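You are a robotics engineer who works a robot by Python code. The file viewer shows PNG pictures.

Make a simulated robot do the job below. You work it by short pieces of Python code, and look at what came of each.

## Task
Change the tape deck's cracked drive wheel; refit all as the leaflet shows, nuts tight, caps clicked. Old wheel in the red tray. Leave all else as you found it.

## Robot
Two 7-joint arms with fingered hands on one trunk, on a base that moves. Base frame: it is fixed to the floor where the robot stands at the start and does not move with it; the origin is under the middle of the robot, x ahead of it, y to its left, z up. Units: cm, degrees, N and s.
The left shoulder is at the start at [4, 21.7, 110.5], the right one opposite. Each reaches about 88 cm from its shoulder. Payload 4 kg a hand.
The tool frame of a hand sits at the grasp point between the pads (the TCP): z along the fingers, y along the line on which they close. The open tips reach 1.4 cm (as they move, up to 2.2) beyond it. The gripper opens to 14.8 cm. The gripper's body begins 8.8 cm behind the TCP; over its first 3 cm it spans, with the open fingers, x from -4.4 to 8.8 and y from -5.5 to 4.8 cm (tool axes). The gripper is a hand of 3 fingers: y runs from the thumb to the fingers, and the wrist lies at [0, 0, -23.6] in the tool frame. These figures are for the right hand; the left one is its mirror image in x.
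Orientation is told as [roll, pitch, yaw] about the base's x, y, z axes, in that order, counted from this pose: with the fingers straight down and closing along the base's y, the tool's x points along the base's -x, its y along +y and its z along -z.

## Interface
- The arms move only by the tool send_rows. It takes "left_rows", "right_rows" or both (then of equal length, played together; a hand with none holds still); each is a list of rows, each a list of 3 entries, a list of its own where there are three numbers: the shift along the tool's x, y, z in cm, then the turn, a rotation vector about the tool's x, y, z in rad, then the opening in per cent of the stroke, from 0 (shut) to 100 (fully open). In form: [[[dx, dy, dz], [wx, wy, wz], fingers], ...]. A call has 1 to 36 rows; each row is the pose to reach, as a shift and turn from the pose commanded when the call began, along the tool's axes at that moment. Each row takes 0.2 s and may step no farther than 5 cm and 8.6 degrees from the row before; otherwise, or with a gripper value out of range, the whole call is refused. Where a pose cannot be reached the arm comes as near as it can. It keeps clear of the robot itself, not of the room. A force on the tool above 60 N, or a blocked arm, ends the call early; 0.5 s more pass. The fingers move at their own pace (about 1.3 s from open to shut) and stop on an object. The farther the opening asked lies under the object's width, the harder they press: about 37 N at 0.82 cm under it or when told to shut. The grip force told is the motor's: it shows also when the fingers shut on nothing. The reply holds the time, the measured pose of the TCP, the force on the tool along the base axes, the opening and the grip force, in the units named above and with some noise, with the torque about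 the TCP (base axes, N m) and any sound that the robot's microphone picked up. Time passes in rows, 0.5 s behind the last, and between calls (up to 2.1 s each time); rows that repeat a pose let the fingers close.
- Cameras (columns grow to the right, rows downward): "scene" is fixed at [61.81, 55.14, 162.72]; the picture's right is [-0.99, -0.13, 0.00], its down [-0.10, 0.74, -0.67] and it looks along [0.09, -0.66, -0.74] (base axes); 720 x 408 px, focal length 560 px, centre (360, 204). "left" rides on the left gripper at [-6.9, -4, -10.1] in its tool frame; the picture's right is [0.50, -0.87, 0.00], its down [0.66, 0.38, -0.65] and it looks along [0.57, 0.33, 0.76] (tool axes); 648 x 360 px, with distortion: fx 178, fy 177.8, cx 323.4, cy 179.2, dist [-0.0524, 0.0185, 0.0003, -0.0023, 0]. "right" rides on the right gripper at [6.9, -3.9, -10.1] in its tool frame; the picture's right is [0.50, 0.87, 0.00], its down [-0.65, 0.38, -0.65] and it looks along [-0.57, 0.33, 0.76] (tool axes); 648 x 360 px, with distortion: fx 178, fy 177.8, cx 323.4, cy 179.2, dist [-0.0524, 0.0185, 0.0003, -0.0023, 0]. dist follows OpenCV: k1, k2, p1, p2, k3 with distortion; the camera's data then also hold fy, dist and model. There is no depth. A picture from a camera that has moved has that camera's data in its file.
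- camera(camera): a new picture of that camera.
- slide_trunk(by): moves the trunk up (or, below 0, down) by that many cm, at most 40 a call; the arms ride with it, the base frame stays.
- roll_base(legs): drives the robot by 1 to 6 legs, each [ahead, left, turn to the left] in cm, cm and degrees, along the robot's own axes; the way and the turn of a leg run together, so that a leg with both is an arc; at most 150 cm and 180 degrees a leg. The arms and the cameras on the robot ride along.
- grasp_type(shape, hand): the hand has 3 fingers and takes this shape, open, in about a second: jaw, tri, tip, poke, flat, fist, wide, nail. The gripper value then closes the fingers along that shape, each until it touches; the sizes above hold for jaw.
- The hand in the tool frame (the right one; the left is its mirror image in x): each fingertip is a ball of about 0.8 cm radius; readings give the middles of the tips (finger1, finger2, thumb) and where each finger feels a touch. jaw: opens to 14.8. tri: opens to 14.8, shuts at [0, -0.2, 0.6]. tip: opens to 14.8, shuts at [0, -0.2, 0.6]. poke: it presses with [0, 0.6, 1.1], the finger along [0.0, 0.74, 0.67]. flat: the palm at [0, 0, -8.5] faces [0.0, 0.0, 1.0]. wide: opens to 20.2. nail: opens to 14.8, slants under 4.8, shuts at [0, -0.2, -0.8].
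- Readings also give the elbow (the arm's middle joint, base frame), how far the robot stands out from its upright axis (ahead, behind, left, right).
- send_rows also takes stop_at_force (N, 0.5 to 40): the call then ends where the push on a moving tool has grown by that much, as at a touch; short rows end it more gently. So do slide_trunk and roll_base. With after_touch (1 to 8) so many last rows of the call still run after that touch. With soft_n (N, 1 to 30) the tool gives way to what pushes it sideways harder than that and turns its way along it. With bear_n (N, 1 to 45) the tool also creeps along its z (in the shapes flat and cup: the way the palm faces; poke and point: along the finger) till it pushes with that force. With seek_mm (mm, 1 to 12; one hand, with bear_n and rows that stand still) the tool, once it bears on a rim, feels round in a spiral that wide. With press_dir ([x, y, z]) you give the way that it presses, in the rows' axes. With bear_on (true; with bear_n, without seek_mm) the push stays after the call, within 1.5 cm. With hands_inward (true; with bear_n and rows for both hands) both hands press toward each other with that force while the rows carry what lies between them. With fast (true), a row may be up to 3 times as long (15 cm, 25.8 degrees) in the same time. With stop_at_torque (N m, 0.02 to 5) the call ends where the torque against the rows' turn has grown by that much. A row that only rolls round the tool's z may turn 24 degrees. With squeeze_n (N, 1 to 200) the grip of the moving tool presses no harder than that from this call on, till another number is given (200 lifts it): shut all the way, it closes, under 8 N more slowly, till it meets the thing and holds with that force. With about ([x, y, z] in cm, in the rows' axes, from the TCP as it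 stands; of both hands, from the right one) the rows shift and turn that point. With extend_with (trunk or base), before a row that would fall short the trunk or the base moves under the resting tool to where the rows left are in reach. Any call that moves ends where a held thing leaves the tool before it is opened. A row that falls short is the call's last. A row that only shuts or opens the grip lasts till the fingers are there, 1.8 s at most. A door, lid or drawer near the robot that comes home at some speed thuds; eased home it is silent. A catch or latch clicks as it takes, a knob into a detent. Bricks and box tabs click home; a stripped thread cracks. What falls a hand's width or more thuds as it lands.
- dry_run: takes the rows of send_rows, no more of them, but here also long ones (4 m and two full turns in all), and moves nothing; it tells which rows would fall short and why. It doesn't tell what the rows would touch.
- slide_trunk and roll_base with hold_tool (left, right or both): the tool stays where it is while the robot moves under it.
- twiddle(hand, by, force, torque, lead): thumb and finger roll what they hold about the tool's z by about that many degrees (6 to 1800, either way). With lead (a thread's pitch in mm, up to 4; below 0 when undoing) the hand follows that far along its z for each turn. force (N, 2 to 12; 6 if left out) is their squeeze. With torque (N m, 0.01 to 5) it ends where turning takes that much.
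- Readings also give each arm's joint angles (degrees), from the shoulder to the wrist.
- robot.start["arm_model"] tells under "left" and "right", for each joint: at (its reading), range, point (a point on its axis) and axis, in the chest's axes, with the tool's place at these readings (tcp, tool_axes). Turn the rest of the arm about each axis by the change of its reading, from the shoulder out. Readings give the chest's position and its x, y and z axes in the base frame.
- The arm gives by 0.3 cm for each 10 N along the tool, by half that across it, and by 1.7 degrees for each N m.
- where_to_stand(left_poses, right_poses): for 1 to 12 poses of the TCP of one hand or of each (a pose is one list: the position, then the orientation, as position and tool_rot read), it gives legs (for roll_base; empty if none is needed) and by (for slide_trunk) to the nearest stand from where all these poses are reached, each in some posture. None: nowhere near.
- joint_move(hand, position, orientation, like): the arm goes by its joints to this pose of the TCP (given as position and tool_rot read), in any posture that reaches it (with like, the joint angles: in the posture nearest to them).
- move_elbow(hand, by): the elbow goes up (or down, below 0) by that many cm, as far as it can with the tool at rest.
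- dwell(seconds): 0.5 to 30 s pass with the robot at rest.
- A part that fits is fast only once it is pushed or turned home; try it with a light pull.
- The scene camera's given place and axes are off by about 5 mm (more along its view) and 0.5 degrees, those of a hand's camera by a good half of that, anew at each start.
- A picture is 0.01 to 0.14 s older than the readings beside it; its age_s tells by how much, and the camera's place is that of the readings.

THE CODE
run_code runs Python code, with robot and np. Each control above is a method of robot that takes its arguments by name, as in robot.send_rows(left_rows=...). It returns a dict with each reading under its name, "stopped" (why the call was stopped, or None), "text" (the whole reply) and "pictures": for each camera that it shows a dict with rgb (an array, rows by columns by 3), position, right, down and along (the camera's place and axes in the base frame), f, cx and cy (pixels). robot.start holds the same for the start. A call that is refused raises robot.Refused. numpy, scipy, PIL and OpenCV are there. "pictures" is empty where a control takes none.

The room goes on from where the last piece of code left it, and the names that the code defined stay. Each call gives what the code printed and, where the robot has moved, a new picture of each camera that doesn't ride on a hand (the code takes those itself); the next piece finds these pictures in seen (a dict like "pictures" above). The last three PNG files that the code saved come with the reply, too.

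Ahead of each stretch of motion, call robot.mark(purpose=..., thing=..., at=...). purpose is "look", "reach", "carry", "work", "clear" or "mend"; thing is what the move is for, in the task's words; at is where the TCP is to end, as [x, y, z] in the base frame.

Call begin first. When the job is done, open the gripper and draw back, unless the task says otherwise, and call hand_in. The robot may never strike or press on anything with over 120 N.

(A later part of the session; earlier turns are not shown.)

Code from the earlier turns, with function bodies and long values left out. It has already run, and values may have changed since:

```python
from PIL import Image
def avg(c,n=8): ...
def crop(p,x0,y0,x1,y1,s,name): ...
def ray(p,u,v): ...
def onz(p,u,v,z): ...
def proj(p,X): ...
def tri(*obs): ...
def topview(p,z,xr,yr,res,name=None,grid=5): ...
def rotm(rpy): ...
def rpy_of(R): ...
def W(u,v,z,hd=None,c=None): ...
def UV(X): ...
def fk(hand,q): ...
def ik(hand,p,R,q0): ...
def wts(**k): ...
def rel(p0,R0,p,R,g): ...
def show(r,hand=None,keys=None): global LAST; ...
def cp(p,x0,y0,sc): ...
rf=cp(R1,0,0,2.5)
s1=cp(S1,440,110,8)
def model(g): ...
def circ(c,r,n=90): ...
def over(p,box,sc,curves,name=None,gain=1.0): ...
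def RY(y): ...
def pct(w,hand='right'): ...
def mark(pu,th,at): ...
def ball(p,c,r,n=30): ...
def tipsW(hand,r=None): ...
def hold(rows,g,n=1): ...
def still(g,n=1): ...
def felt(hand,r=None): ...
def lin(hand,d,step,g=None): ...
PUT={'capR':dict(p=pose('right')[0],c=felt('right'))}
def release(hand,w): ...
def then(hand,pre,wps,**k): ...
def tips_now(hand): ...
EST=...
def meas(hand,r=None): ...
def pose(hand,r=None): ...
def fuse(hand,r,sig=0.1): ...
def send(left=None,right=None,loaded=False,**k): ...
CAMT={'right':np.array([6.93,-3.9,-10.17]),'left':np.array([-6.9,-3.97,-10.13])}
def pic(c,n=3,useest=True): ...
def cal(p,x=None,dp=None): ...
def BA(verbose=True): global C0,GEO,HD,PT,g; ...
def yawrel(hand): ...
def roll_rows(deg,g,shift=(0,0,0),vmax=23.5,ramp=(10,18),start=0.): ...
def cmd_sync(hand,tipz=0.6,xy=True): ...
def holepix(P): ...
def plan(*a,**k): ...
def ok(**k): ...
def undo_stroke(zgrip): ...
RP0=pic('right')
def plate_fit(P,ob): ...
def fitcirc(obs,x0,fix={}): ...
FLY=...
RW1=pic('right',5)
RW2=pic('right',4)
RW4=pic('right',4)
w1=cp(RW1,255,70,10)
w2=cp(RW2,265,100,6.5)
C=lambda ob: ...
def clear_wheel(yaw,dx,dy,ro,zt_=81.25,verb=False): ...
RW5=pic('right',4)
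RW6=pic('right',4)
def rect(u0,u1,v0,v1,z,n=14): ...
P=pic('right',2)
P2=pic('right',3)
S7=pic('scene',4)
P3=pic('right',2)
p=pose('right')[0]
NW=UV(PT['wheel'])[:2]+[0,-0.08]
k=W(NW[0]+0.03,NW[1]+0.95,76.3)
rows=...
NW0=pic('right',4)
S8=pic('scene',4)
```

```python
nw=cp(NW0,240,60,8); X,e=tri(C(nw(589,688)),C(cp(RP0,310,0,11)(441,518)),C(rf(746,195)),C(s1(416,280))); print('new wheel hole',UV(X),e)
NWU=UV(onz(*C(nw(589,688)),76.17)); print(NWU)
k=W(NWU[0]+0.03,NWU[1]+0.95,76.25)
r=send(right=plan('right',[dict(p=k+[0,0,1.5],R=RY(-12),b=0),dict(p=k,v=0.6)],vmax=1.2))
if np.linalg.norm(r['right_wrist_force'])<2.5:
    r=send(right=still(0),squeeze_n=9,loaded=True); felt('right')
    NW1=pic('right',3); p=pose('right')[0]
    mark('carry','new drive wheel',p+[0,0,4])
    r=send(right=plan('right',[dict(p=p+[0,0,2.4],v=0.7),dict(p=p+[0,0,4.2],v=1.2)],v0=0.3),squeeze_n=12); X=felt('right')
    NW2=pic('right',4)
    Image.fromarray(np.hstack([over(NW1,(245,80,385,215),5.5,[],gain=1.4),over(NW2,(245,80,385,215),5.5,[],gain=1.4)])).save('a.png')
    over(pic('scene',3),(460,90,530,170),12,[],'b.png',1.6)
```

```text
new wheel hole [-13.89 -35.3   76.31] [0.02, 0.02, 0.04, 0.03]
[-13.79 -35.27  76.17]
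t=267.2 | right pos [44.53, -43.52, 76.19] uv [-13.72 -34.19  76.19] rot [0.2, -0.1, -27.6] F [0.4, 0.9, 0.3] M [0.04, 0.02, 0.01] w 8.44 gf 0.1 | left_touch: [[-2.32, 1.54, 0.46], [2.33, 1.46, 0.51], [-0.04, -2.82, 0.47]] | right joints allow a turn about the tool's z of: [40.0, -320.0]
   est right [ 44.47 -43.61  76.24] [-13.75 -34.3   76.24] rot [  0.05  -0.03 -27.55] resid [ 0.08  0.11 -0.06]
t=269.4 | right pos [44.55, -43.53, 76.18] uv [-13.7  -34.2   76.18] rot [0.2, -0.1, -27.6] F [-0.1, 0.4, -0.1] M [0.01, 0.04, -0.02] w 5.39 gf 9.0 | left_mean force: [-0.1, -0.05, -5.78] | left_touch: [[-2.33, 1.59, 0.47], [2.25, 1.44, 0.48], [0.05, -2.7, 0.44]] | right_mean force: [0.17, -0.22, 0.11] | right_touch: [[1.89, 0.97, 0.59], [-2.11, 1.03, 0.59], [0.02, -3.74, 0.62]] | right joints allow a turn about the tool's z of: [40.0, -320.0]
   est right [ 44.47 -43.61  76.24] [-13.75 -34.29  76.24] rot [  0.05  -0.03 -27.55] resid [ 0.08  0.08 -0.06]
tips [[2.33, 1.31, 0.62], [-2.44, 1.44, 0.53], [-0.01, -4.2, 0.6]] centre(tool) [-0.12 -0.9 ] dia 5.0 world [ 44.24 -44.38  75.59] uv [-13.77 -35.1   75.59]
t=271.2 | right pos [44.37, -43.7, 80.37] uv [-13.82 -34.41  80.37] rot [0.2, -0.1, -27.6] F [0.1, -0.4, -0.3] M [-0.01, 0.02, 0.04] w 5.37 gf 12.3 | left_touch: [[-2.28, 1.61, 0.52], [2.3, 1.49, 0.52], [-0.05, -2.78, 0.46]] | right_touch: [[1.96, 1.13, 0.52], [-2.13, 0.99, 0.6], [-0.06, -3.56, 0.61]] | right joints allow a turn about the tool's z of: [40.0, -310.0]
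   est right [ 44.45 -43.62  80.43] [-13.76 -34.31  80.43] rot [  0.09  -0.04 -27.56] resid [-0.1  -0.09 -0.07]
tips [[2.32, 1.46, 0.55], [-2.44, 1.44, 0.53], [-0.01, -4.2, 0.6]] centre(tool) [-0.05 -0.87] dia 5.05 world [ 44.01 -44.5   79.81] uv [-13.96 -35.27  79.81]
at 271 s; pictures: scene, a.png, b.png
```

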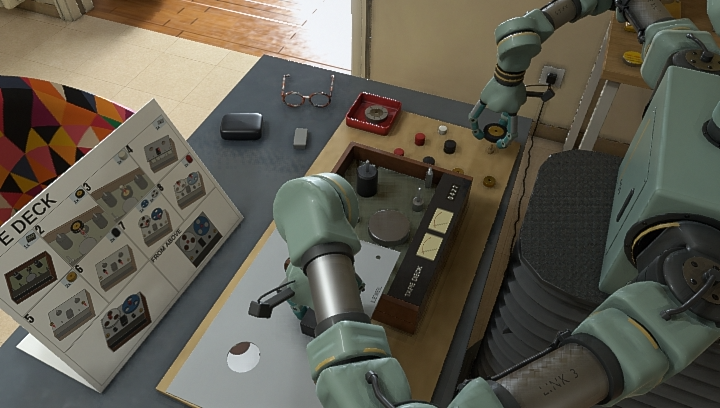

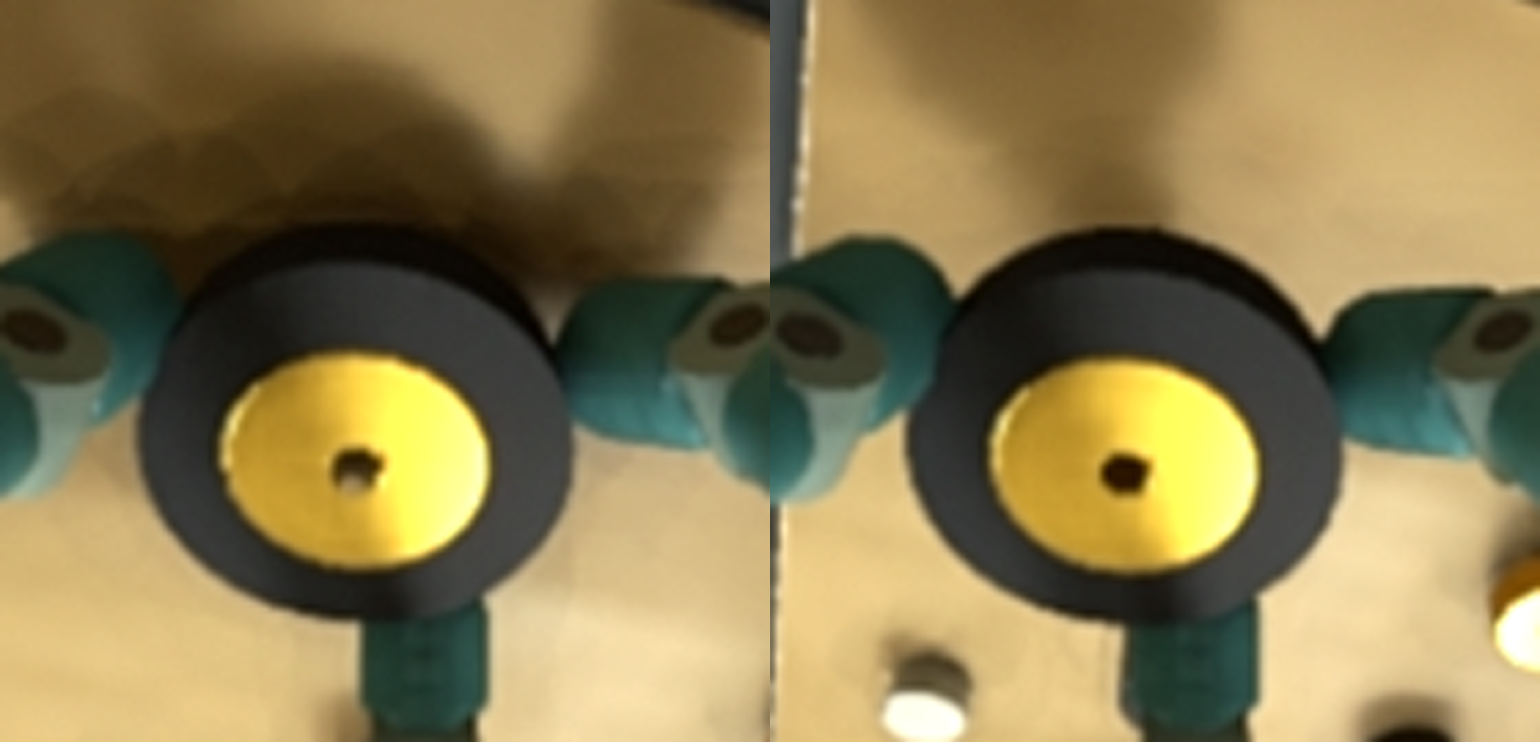

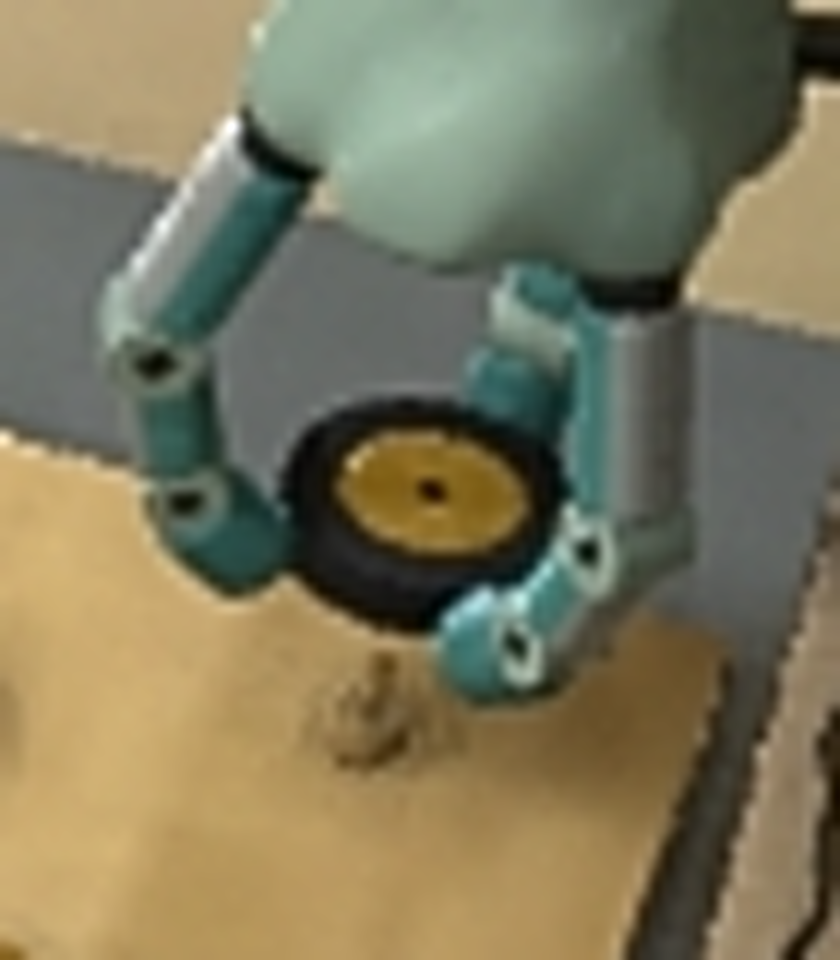

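```python
def intool(P,u,v,zt):
    """point seen at pixel (u,v) that lies at tool z = zt, in tool axes"""
    q=cal(P,dp=np.zeros(6)); o,d=ray(q,u,v)
    A=np.stack([P['right'],P['down'],P['along']],1); u_,_,vt=np.linalg.svd(A); A=u_@vt
    Bt=BT[P['cam']]; Rt=A@Bt
    o=CAMT[P['cam']]+Rt.T@(o-P['position']); d=Rt.T@d
    return o+d*(zt-o[2])/d[2]
def mkB(r_,a_):
    a_=np.array(a_)/np.linalg.norm(a_); r_=np.array(r_)-a_*(a_@r_); r_/=np.linalg.norm(r_); return np.array([r_,np.cross(a_,r_),a_])
BT={'right':mkB([0.4991,0.8666,0],[-0.567,0.3262,0.7564]),'left':mkB([0.4991,-0.8666,0],[0.567,0.3262,0.7564])}
o_old=intool(RW6,*cp(RW6,190,40,5.5)(668,684)[1:],0.09); print('old on axle',o_old.round(2),'-> axle',UV(RW6['tcp']+RW6['R']@o_old))
o_new=intool(NW2,*cp(NW2,245,80,5.5)(355,473)[1:],-0.06); print('new',o_new.round(2))
for nm,P_,uv,zt_ in [('RW4',RW4,cp(RW4,255,70,8)(541,565)[1:],None),('RW5',RW5,cp(RW5,190,40,5.5)(661,584)[1:],None),('RW2 cap',RW2,w2(372,442)[1:],82.44),('RW1 cap',RW1,w1(679,852)[1:],82.44)]:
    o=intool(P_,*uv,P_['tcp'][2]-(zt_ or 81.17)); print(nm,o.round(2),UV(P_['tcp']+P_['R']@o))
```

```text
old on axle [ 0.01 -0.87  0.09] -> axle [4.780e+00 6.000e-02 8.116e+01]
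new [-0.09 -0.97 -0.06]
RW4 [0.01 0.02 4.4 ] [ 4.94 -0.   81.17]
RW5 [-0.01 -1.12  2.45] [ 4.72 -0.11 81.17]
RW2 cap [ 0.06 -0.02  0.15] [ 4.850e+00 -2.000e-02  8.244e+01]
RW1 cap [ 0.14 -0.02  1.76] [ 4.820e+00 -5.000e-02  8.244e+01]
at 271 s; pictures: none, as the robot has not moved
```

```python
AX=np.array([4.80,-0.03]); Rw=RY(-12)
def tcp_for(xy_w,off,R,z): 
    return np.r_[(np.r_[xy_w[:2],0]-R@np.r_[off[:2],0])[:2],z]
k=tcp_for(W(*AX,0),o_new,Rw,84.3); p=pose('right')[0]
mark('carry','new drive wheel',np.r_[k[:2],81.15])
rows=plan('right',[dict(p=np.r_[p[:2],91.5],b=6),dict(p=np.r_[k[:2],91.5],R=Rw,b=3.5),dict(p=k+[0,0,2.5],b=0),dict(p=k,v=1.0)]); ok(right=rows)
r=send(right=rows)
NW3=pic('right',4)
FLY2=fitcirc([cp(RW6,190,40,5.5)(*q) for q in [(432,20),(478,210),(600,385),(840,478),(1100,370),(1275,110)]],FLY,fix={'z':80.6,'r':4.0})
over(NW3,(190,40,450,270),5.5,[circ(FLY2[:3],4.0,120),circ(W(8.3,-.08,81.2),.6,20),circ(W(*AX,NW3['tcp'][2]+.06),.3,12),circ(W(*AX,NW3['tcp'][2]+.06),1.69,40)],'a.png',1.3);
```

```text
t=276.1 | right pos [71.9, -14.47, 84.33] uv [ 4.87  1.13 84.33] rot [-0.1, 0.1, -27.6] F [0.5, -0.2, -0.4] M [0.02, -0.01, 0.02] w 5.33 gf 12.0 | left_touch: [[-2.27, 1.6, 0.48], [2.36, 1.43, 0.52], [-0.02, -2.78, 0.53]] | right_touch: [[1.72, 1.03, 0.42], [-2.13, 0.96, 0.62], [-0.06, -3.71, 0.66]] | right joints allow a turn about the tool's z of: [50.0, -310.0]
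   est right [ 71.89 -14.62  84.31] [ 4.91  0.99 84.31] rot [-2.000e-02  3.000e-02 -2.755e+01] resid [0.01 0.2  0.03]
centre [ 64.86 -13.61  80.6 ] uv [-2.14e+00  7.00e-02  8.06e+01] r 4.0 rms 0.73
at 276 s; pictures: scene, a.png
```

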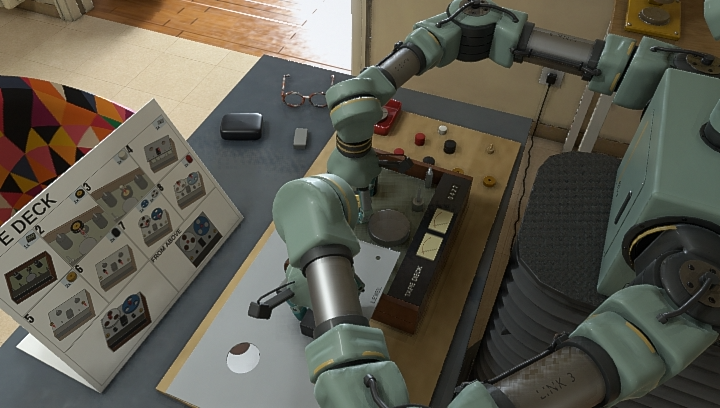

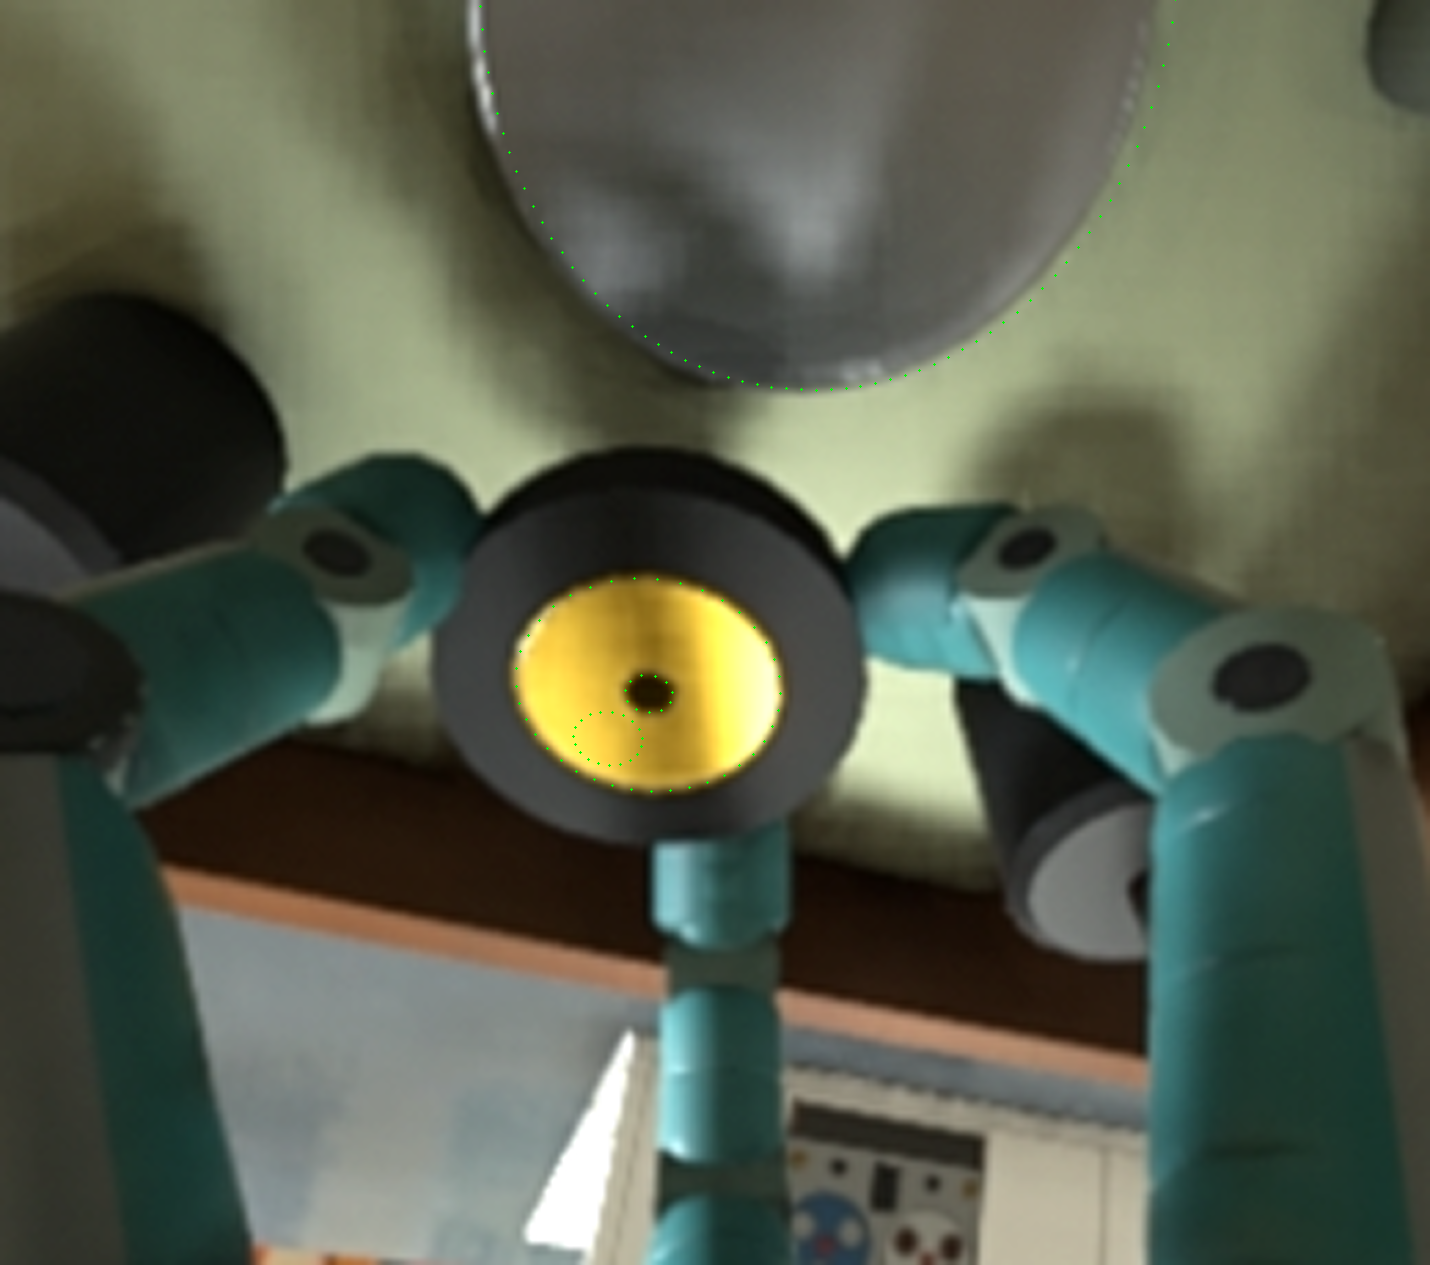

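```python
p,R=pose('right'); xy=p[:2]+(W(0,-0.05,0)-W(0,0,0))[:2]
mark('carry','new drive wheel',np.r_[xy,81.1])
rows=[rel(p,R,np.r_[xy,z],R,0) for z in [84.0,83.75,83.55,83.35,83.15,82.9,82.55,82.15,81.75,81.45,81.25,81.1,80.97,80.85]]
r=send(right=rows,stop_at_force=2.5); print(cmd_sync('right',xy=False))
NW4=pic('right',3); over(NW4,(190,40,450,270),5.5,[circ(FLY2[:3],4.0,120)],'a.png',1.3);
```

```text
t=278.1 | STOPPED: stopped in row 8 (right hand): the force on the tool changed by as much as was asked; the commanded pose now lies on the row's line, as far along as the tool got | right pos [71.85, -14.66, 83.03] uv [ 4.88  0.93 83.03] rot [-0.1, 0.1, -27.6] F [-0.8, -1.2, -0.9] M [0.01, 0.0, -0.01] w 5.37 gf 12.1 | left_touch: [[-2.32, 1.56, 0.47], [2.24, 1.5, 0.55], [0.02, -2.81, 0.49]] | right_touch: [[1.88, 0.92, 0.45], [-2.13, 0.76, 0.6], [-0.03, -3.74, 0.56]] | right joints allow a turn about the tool's z of: [50.0, -320.0] | stopped in row 8 (right hand): the force on the tool changed by as much as was asked; the commanded pose now lies on the row's line, as far along as the tool got
   est right [ 71.87 -14.66  83.03] [ 4.9   0.93 83.03] rot [ -0.04   0.04 -27.56] resid [-0.03  0.    2.18]
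[ 71.78368517 -14.60874792  82.90956204]
at 278 s; pictures: scene, a.png
```

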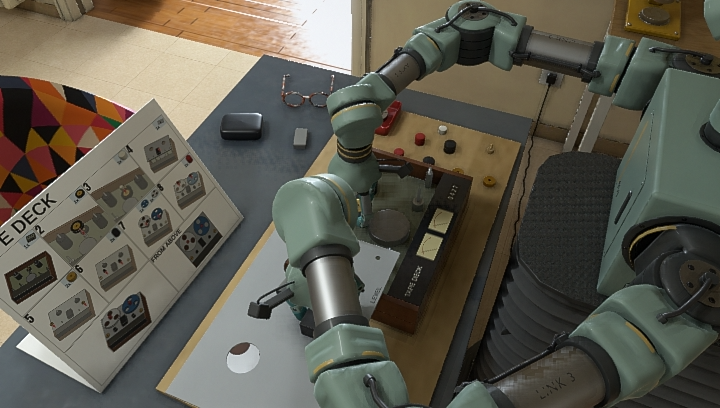

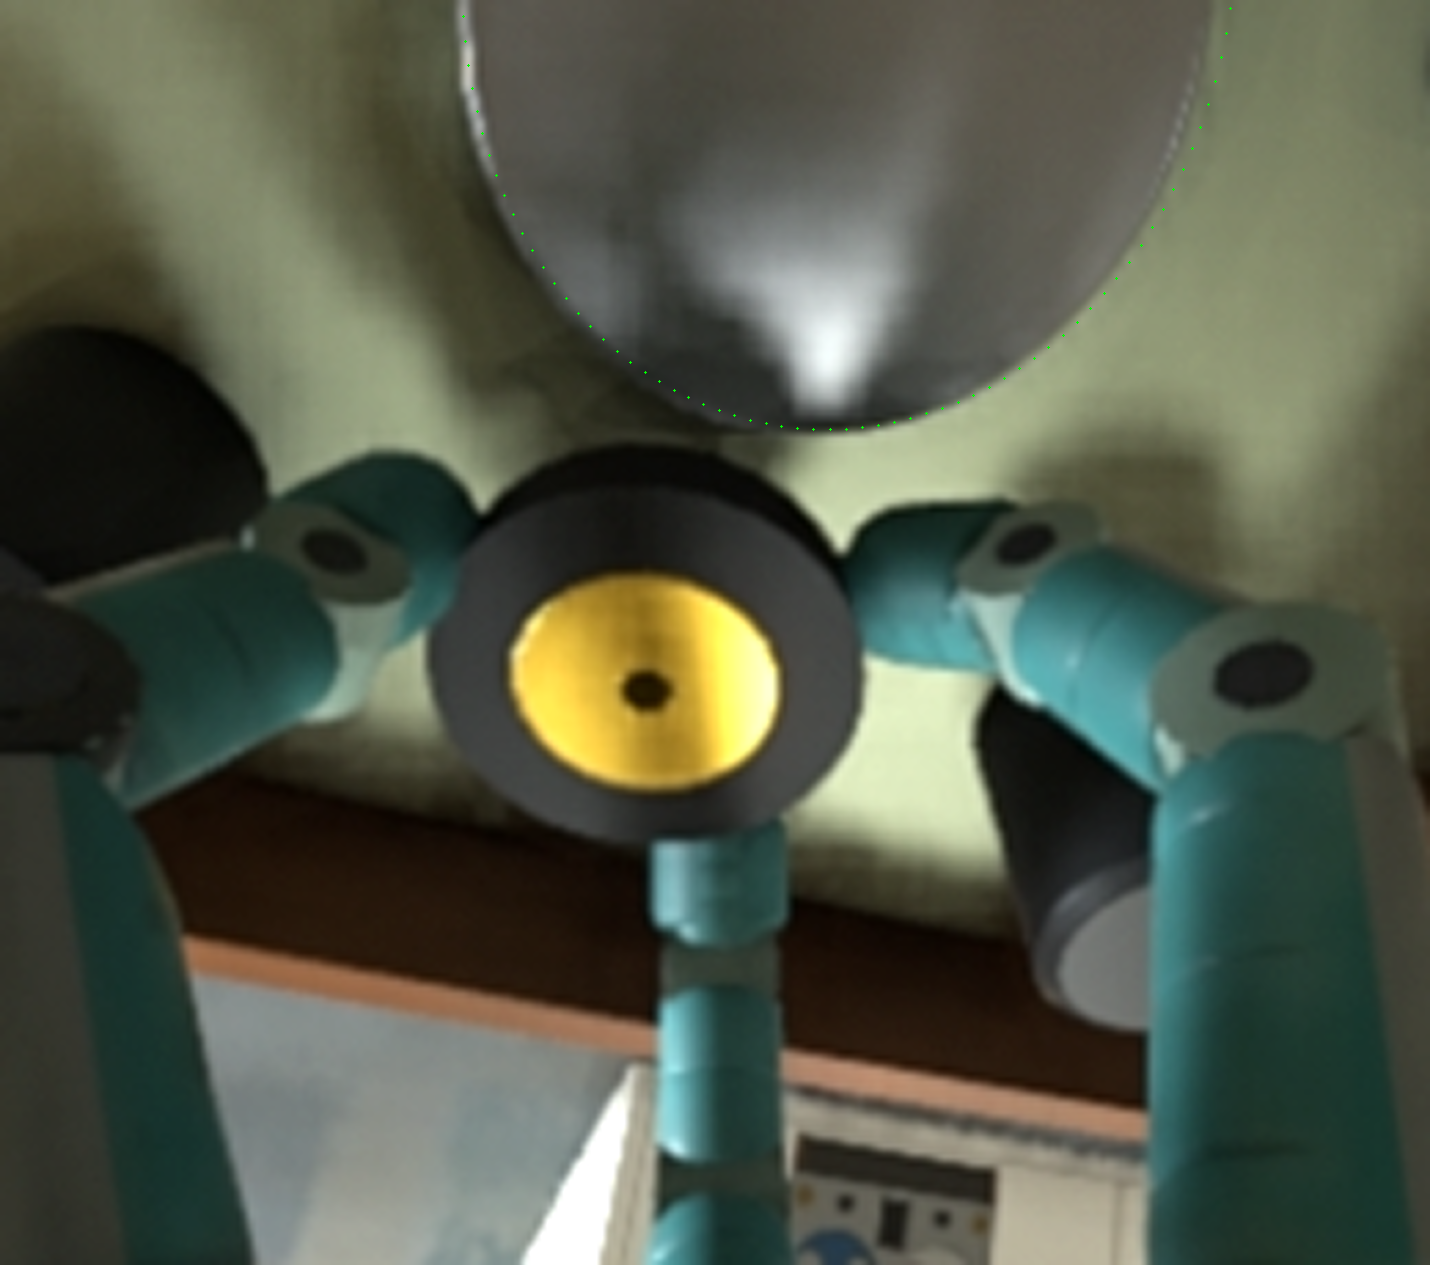

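```python
p,R=pose('right'); xy=p[:2]+(W(0.03,-0.15,0)-W(0,0,0))[:2]
rows=[rel(p,R,np.r_[xy,z],R,0) for z in [p[2],82.8,82.55,82.25,81.9,81.6,81.35,81.18,81.04,80.9]]
r=send(right=rows,stop_at_force=3.5); print(cmd_sync('right',xy=False))
NW5=pic('right',3); over(NW5,(190,40,450,270),5.5,[circ(FLY2[:3],4.0,120)],'a.png',1.3);
```

```text
t=279.5 | STOPPED: stopped in row 4 (right hand): the force on the tool changed by as much as was asked; the commanded pose now lies on the row's line, as far along as the tool got | right pos [71.64, -14.91, 82.95] uv [ 4.74  0.63 82.95] rot [-0.1, 0.1, -27.6] F [-0.6, -0.1, -0.1] M [0.04, 0.0, -0.02] w 5.39 gf 12.1 | left_touch: [[-2.3, 1.62, 0.47], [2.28, 1.49, 0.5], [-0.02, -2.77, 0.49]] | right_touch: [[1.96, 0.95, 0.53], [-2.08, 0.82, 0.62], [0.01, -3.84, 0.68]] | right joints allow a turn about the tool's z of: [50.0, -320.0] | stopped in row 4 (right hand): the force on the tool changed by as much as was asked; the commanded pose now lies on the row's line, as far along as the tool got
   est right [ 71.82 -14.83  82.95] [ 4.89  0.76 82.95] rot [ -0.06   0.06 -27.57] resid [-0.22 -0.09  2.05]
[ 71.78396544 -14.77539484  82.90942107]
at 279 s; pictures: scene, a.png
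```

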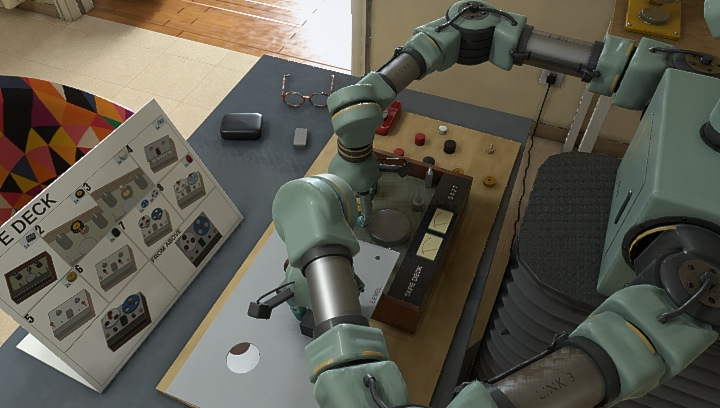

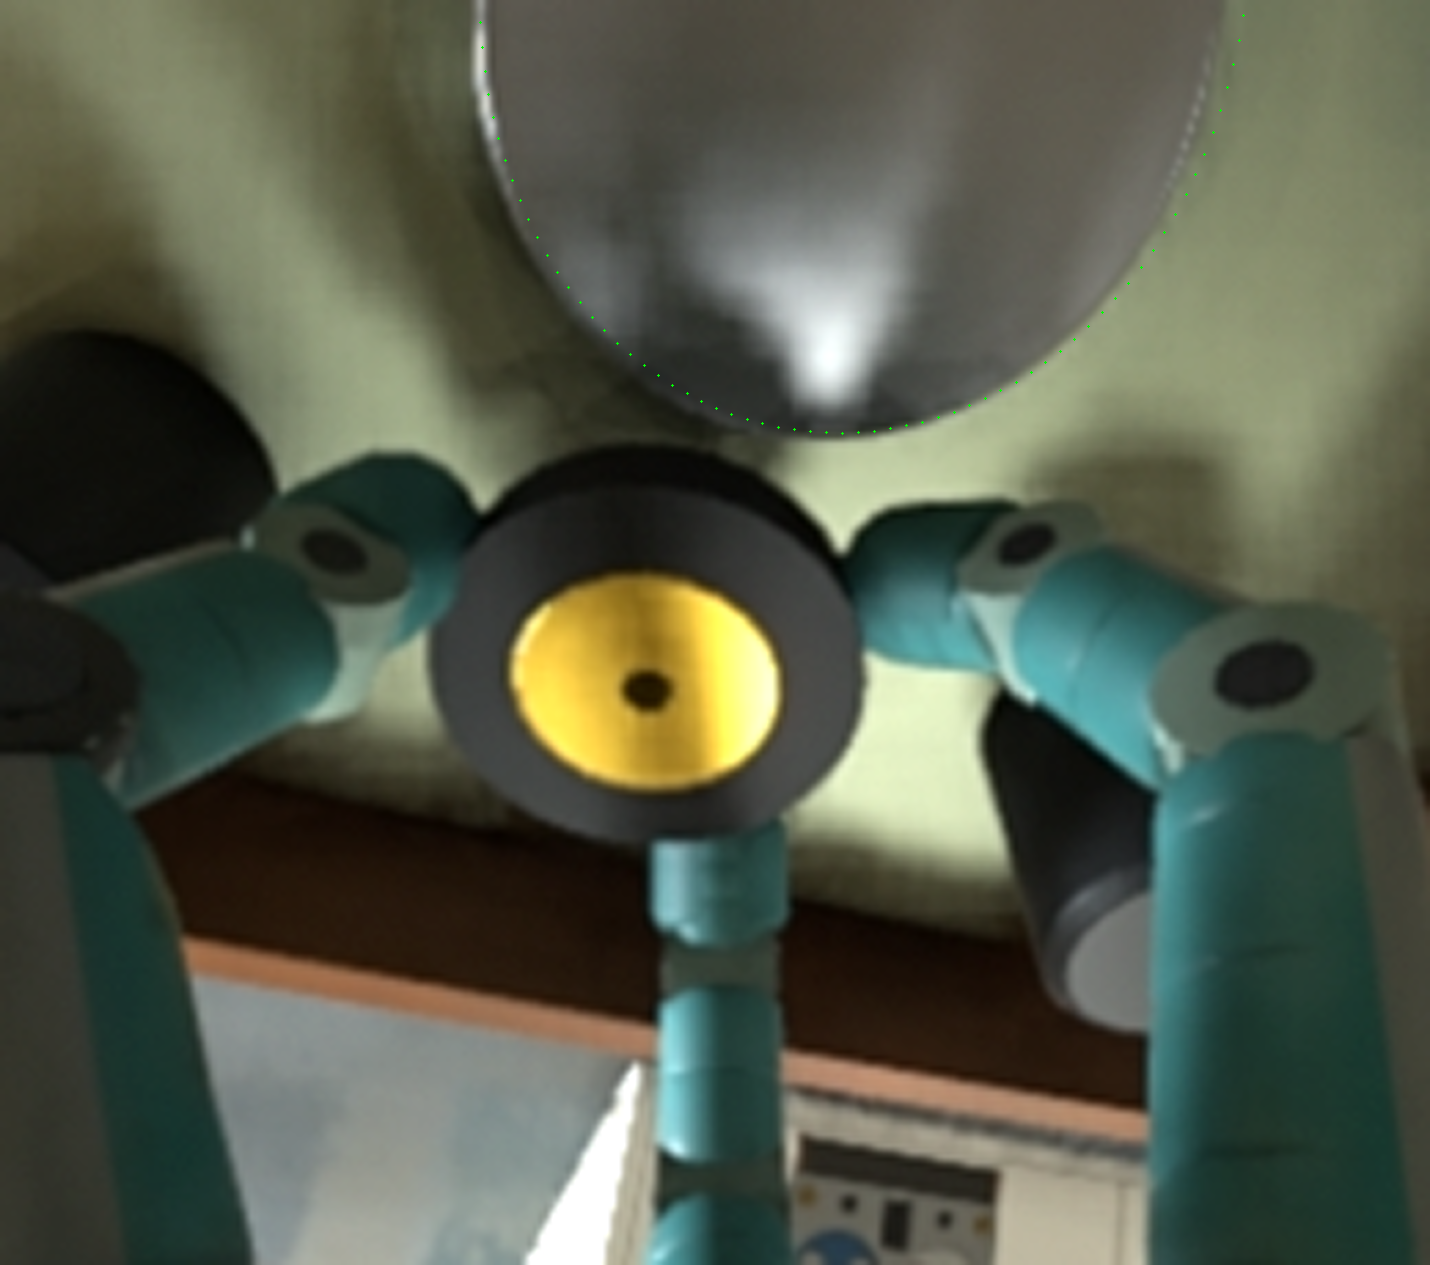

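```python
r=send(right=still(0,2),bear_n=5,seek_mm=3,squeeze_n=18); print(r['text'].split('\n')[-4:]); print(UV(cmd_sync('right')))
NW6=pic('right',3); over(NW6,(190,40,450,270),5.5,[circ(FLY2[:3],4.0,120)],'a.png',1.3);
```

```text
t=289.3 | STOPPED: stopped in row 2 (right hand): it sank and bears again, or is held from two sides; the commanded pose is now the measured one | right pos [72.16, -14.5, 80.88] uv [ 5.13  1.17 80.88] rot [0.3, -1.8, -27.0] F [-0.8, -0.3, 1.9] M [-0.02, -0.07, -0.02] w 5.45 gf 17.8 | left_mean force: [-0.05, 0.05, -5.73] | left_touch: [[-2.32, 1.56, 0.47], [2.19, 1.51, 0.5], [0.01, -2.86, 0.48]] | right_mean force: [0.1, 0.03, 1.68] | right_touch: [[1.95, 0.8, 0.47], [-2.08, 0.82, 0.73], [-0.01, -3.91, 0.53]] | right joints allow a turn about the tool's z of: [50.0, -320.0] | the right tool went since the first touch: [0.34, 0.29, -1.98] | stopped in row 2 (right hand): it sank and bears again, or is held from two sides; the commanded pose is now the measured one
   est right [ 72.16 -14.5   80.88] [ 5.13  1.17 80.88] rot [  0.03  -0.41 -27.43] resid [ 0.34  0.33 -2.03]
['stands out: [59.2, 27.6, 58.1, 29.5]', 'chest position: [21.23, -2.64, 109.06]', 'chest axes: [[0.964, -0.2657, -0.0051], [0.2657, 0.9641, -0.0019], [0.0054, 0.0005, 1.0]]', 'stopped in row 2 (right hand): it sank and bears again, or is held from two sides; the commanded pose is now the measured one']
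[ 5.1   1.21 80.84]
at 289 s; pictures: scene, a.png
```

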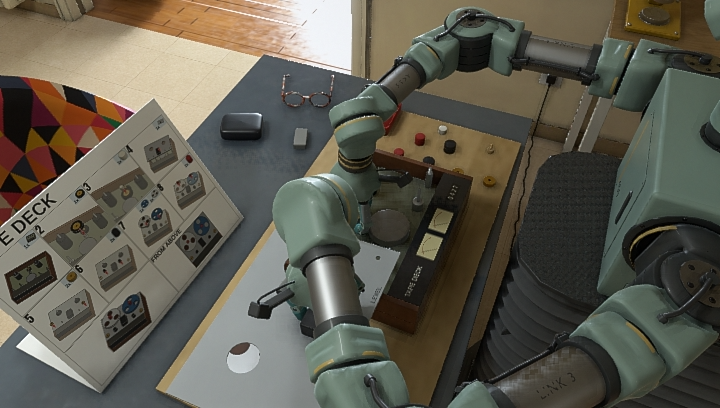

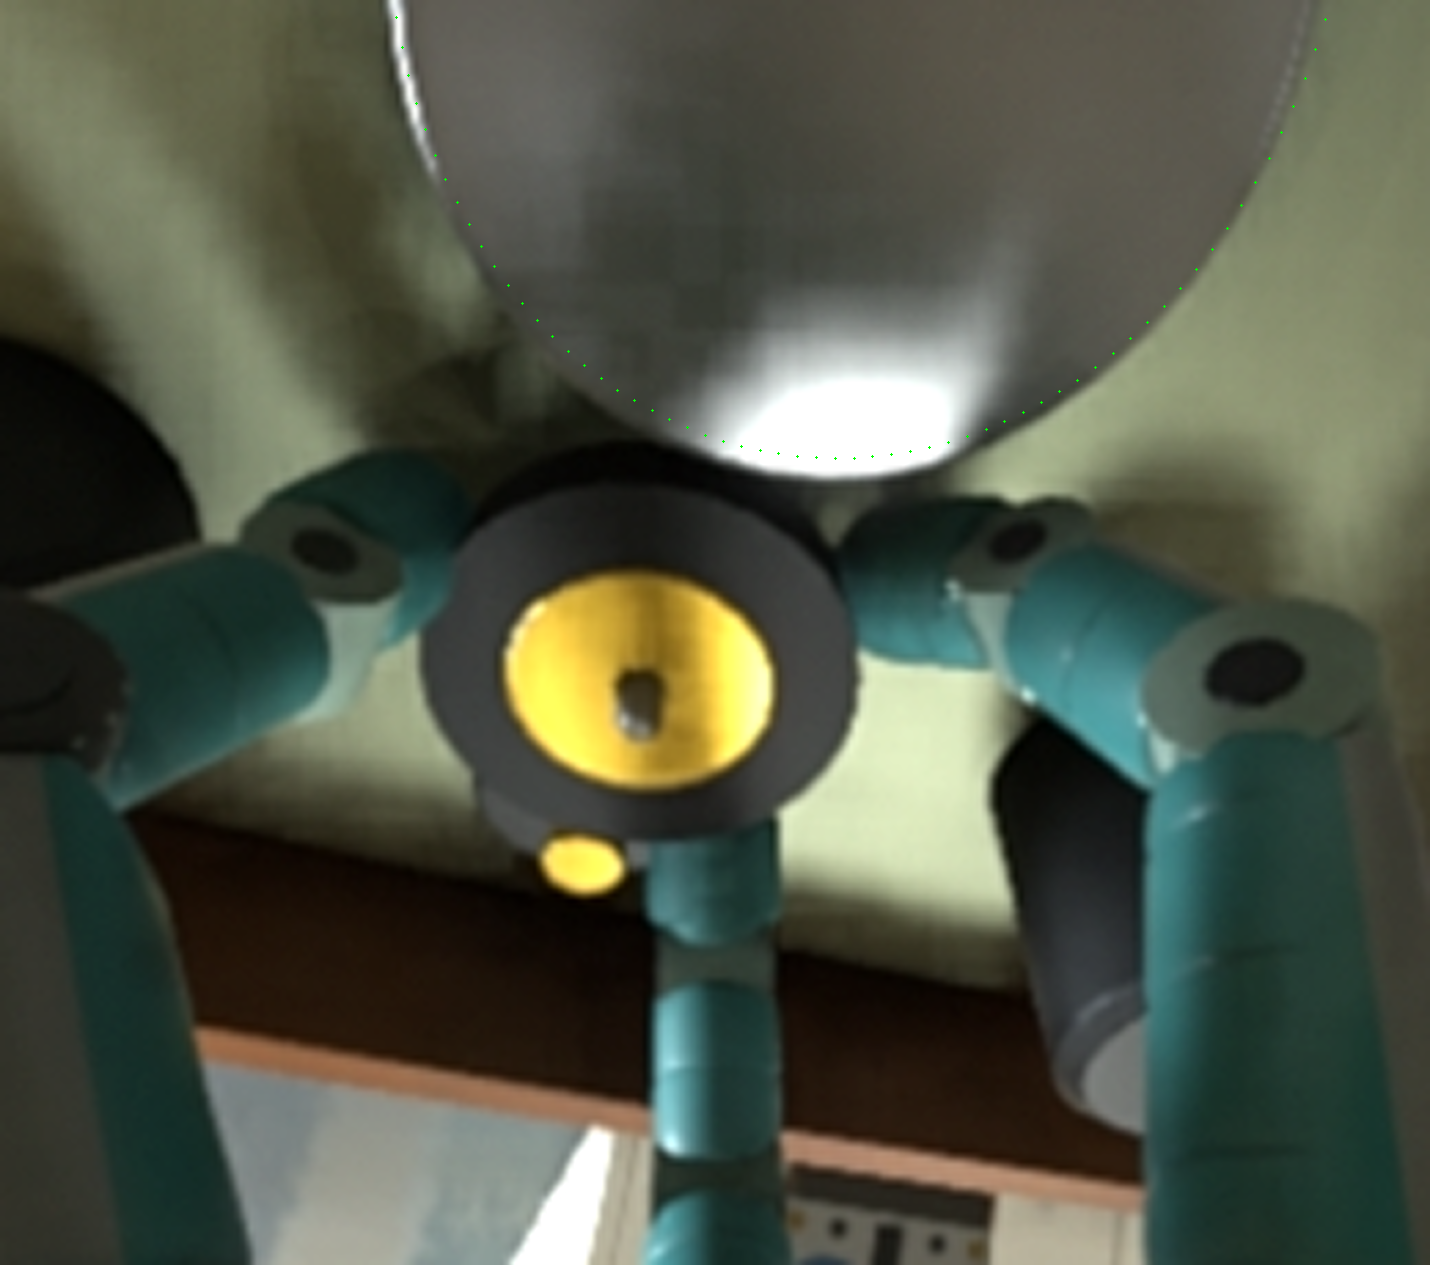

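```python
def sync_meas(hand):
    EST[hand]['R']=meas(hand)[1]; cmd_sync(hand); EST[hand]['p']=0.5*(EST[hand]['p']+meas(hand)[0]); EST[hand]['var']=np.full(3,.08**2)
sync_meas('right')
p=pose('right')[0]
mark('clear','new drive wheel',p+[0,0,5])
r=send(right=release('right',7.8))
NW7=pic('right',2)
wc0=UV(PUT['wcap']['p'])[:2]+[0.0,0.1]; k=W(*wc0,75.78)
mark('reach','white cap',k)
rows=plan('right',[dict(p=p+[0,0,2],v=1.0,b=0),dict(p=np.r_[p[:2],91.3],R=RY(-10),b=3),dict(p=np.r_[k[:2],90.5],R=RY(0),g=pct(3.6),b=7),dict(p=k+[0,0,3.2])]); ok(right=rows)
r=send(right=rows)
WC0=pic('right',4); over(WC0,(270,80,380,200),8,[circ(W(*wc0,75.6),1.0,30)],'a.png',1.3)
S9=pic('scene',4); over(S9,(325,170,420,255),11,[],'b.png',1.8); over(NW7,(190,40,450,270),4,[],'c.png',1.3);
```

```text
t=290.8 | right pos [72.06, -14.39, 80.77] uv [ 5.01  1.25 80.77] rot [0.3, -1.8, -27.0] F [0.2, -0.8, 1.0] M [-0.02, -0.01, 0.0] w 7.9 gf 0.1 | left_mean force: [-0.07, -0.04, -5.8] | left_touch: [[-2.33, 1.59, 0.53], [2.31, 1.48, 0.54], [0.07, -2.82, 0.46]] | right_mean force: [-0.3, -0.29, 1.11] | right joints allow a turn about the tool's z of: [50.0, -320.0]
   est right [ 72.11 -14.44  80.82] [ 5.07  1.21 80.82] rot [  0.3  -1.8 -27. ] resid [-0.08  0.08 -0.09]
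t=295.9 | right pos [55.45, -49.88, 78.92] uv [ -1.49 -37.39  78.92] rot [0.3, 0.1, -15.7] F [0.1, 0.3, 1.2] M [-0.01, 0.01, -0.01] w 3.61 gf 0.1 | left_touch: [[-2.35, 1.57, 0.47], [2.35, 1.53, 0.56], [0.02, -2.84, 0.51]] | right joints allow a turn about the tool's z of: [70.0, -280.0]
   est right [ 55.43 -49.88  78.96] [ -1.51 -37.4   78.96] rot [  0.08   0.02 -15.58] resid [ 0.03 -0.   -0.06]
at 296 s; pictures: scene, a.png, b.png, c.png
```

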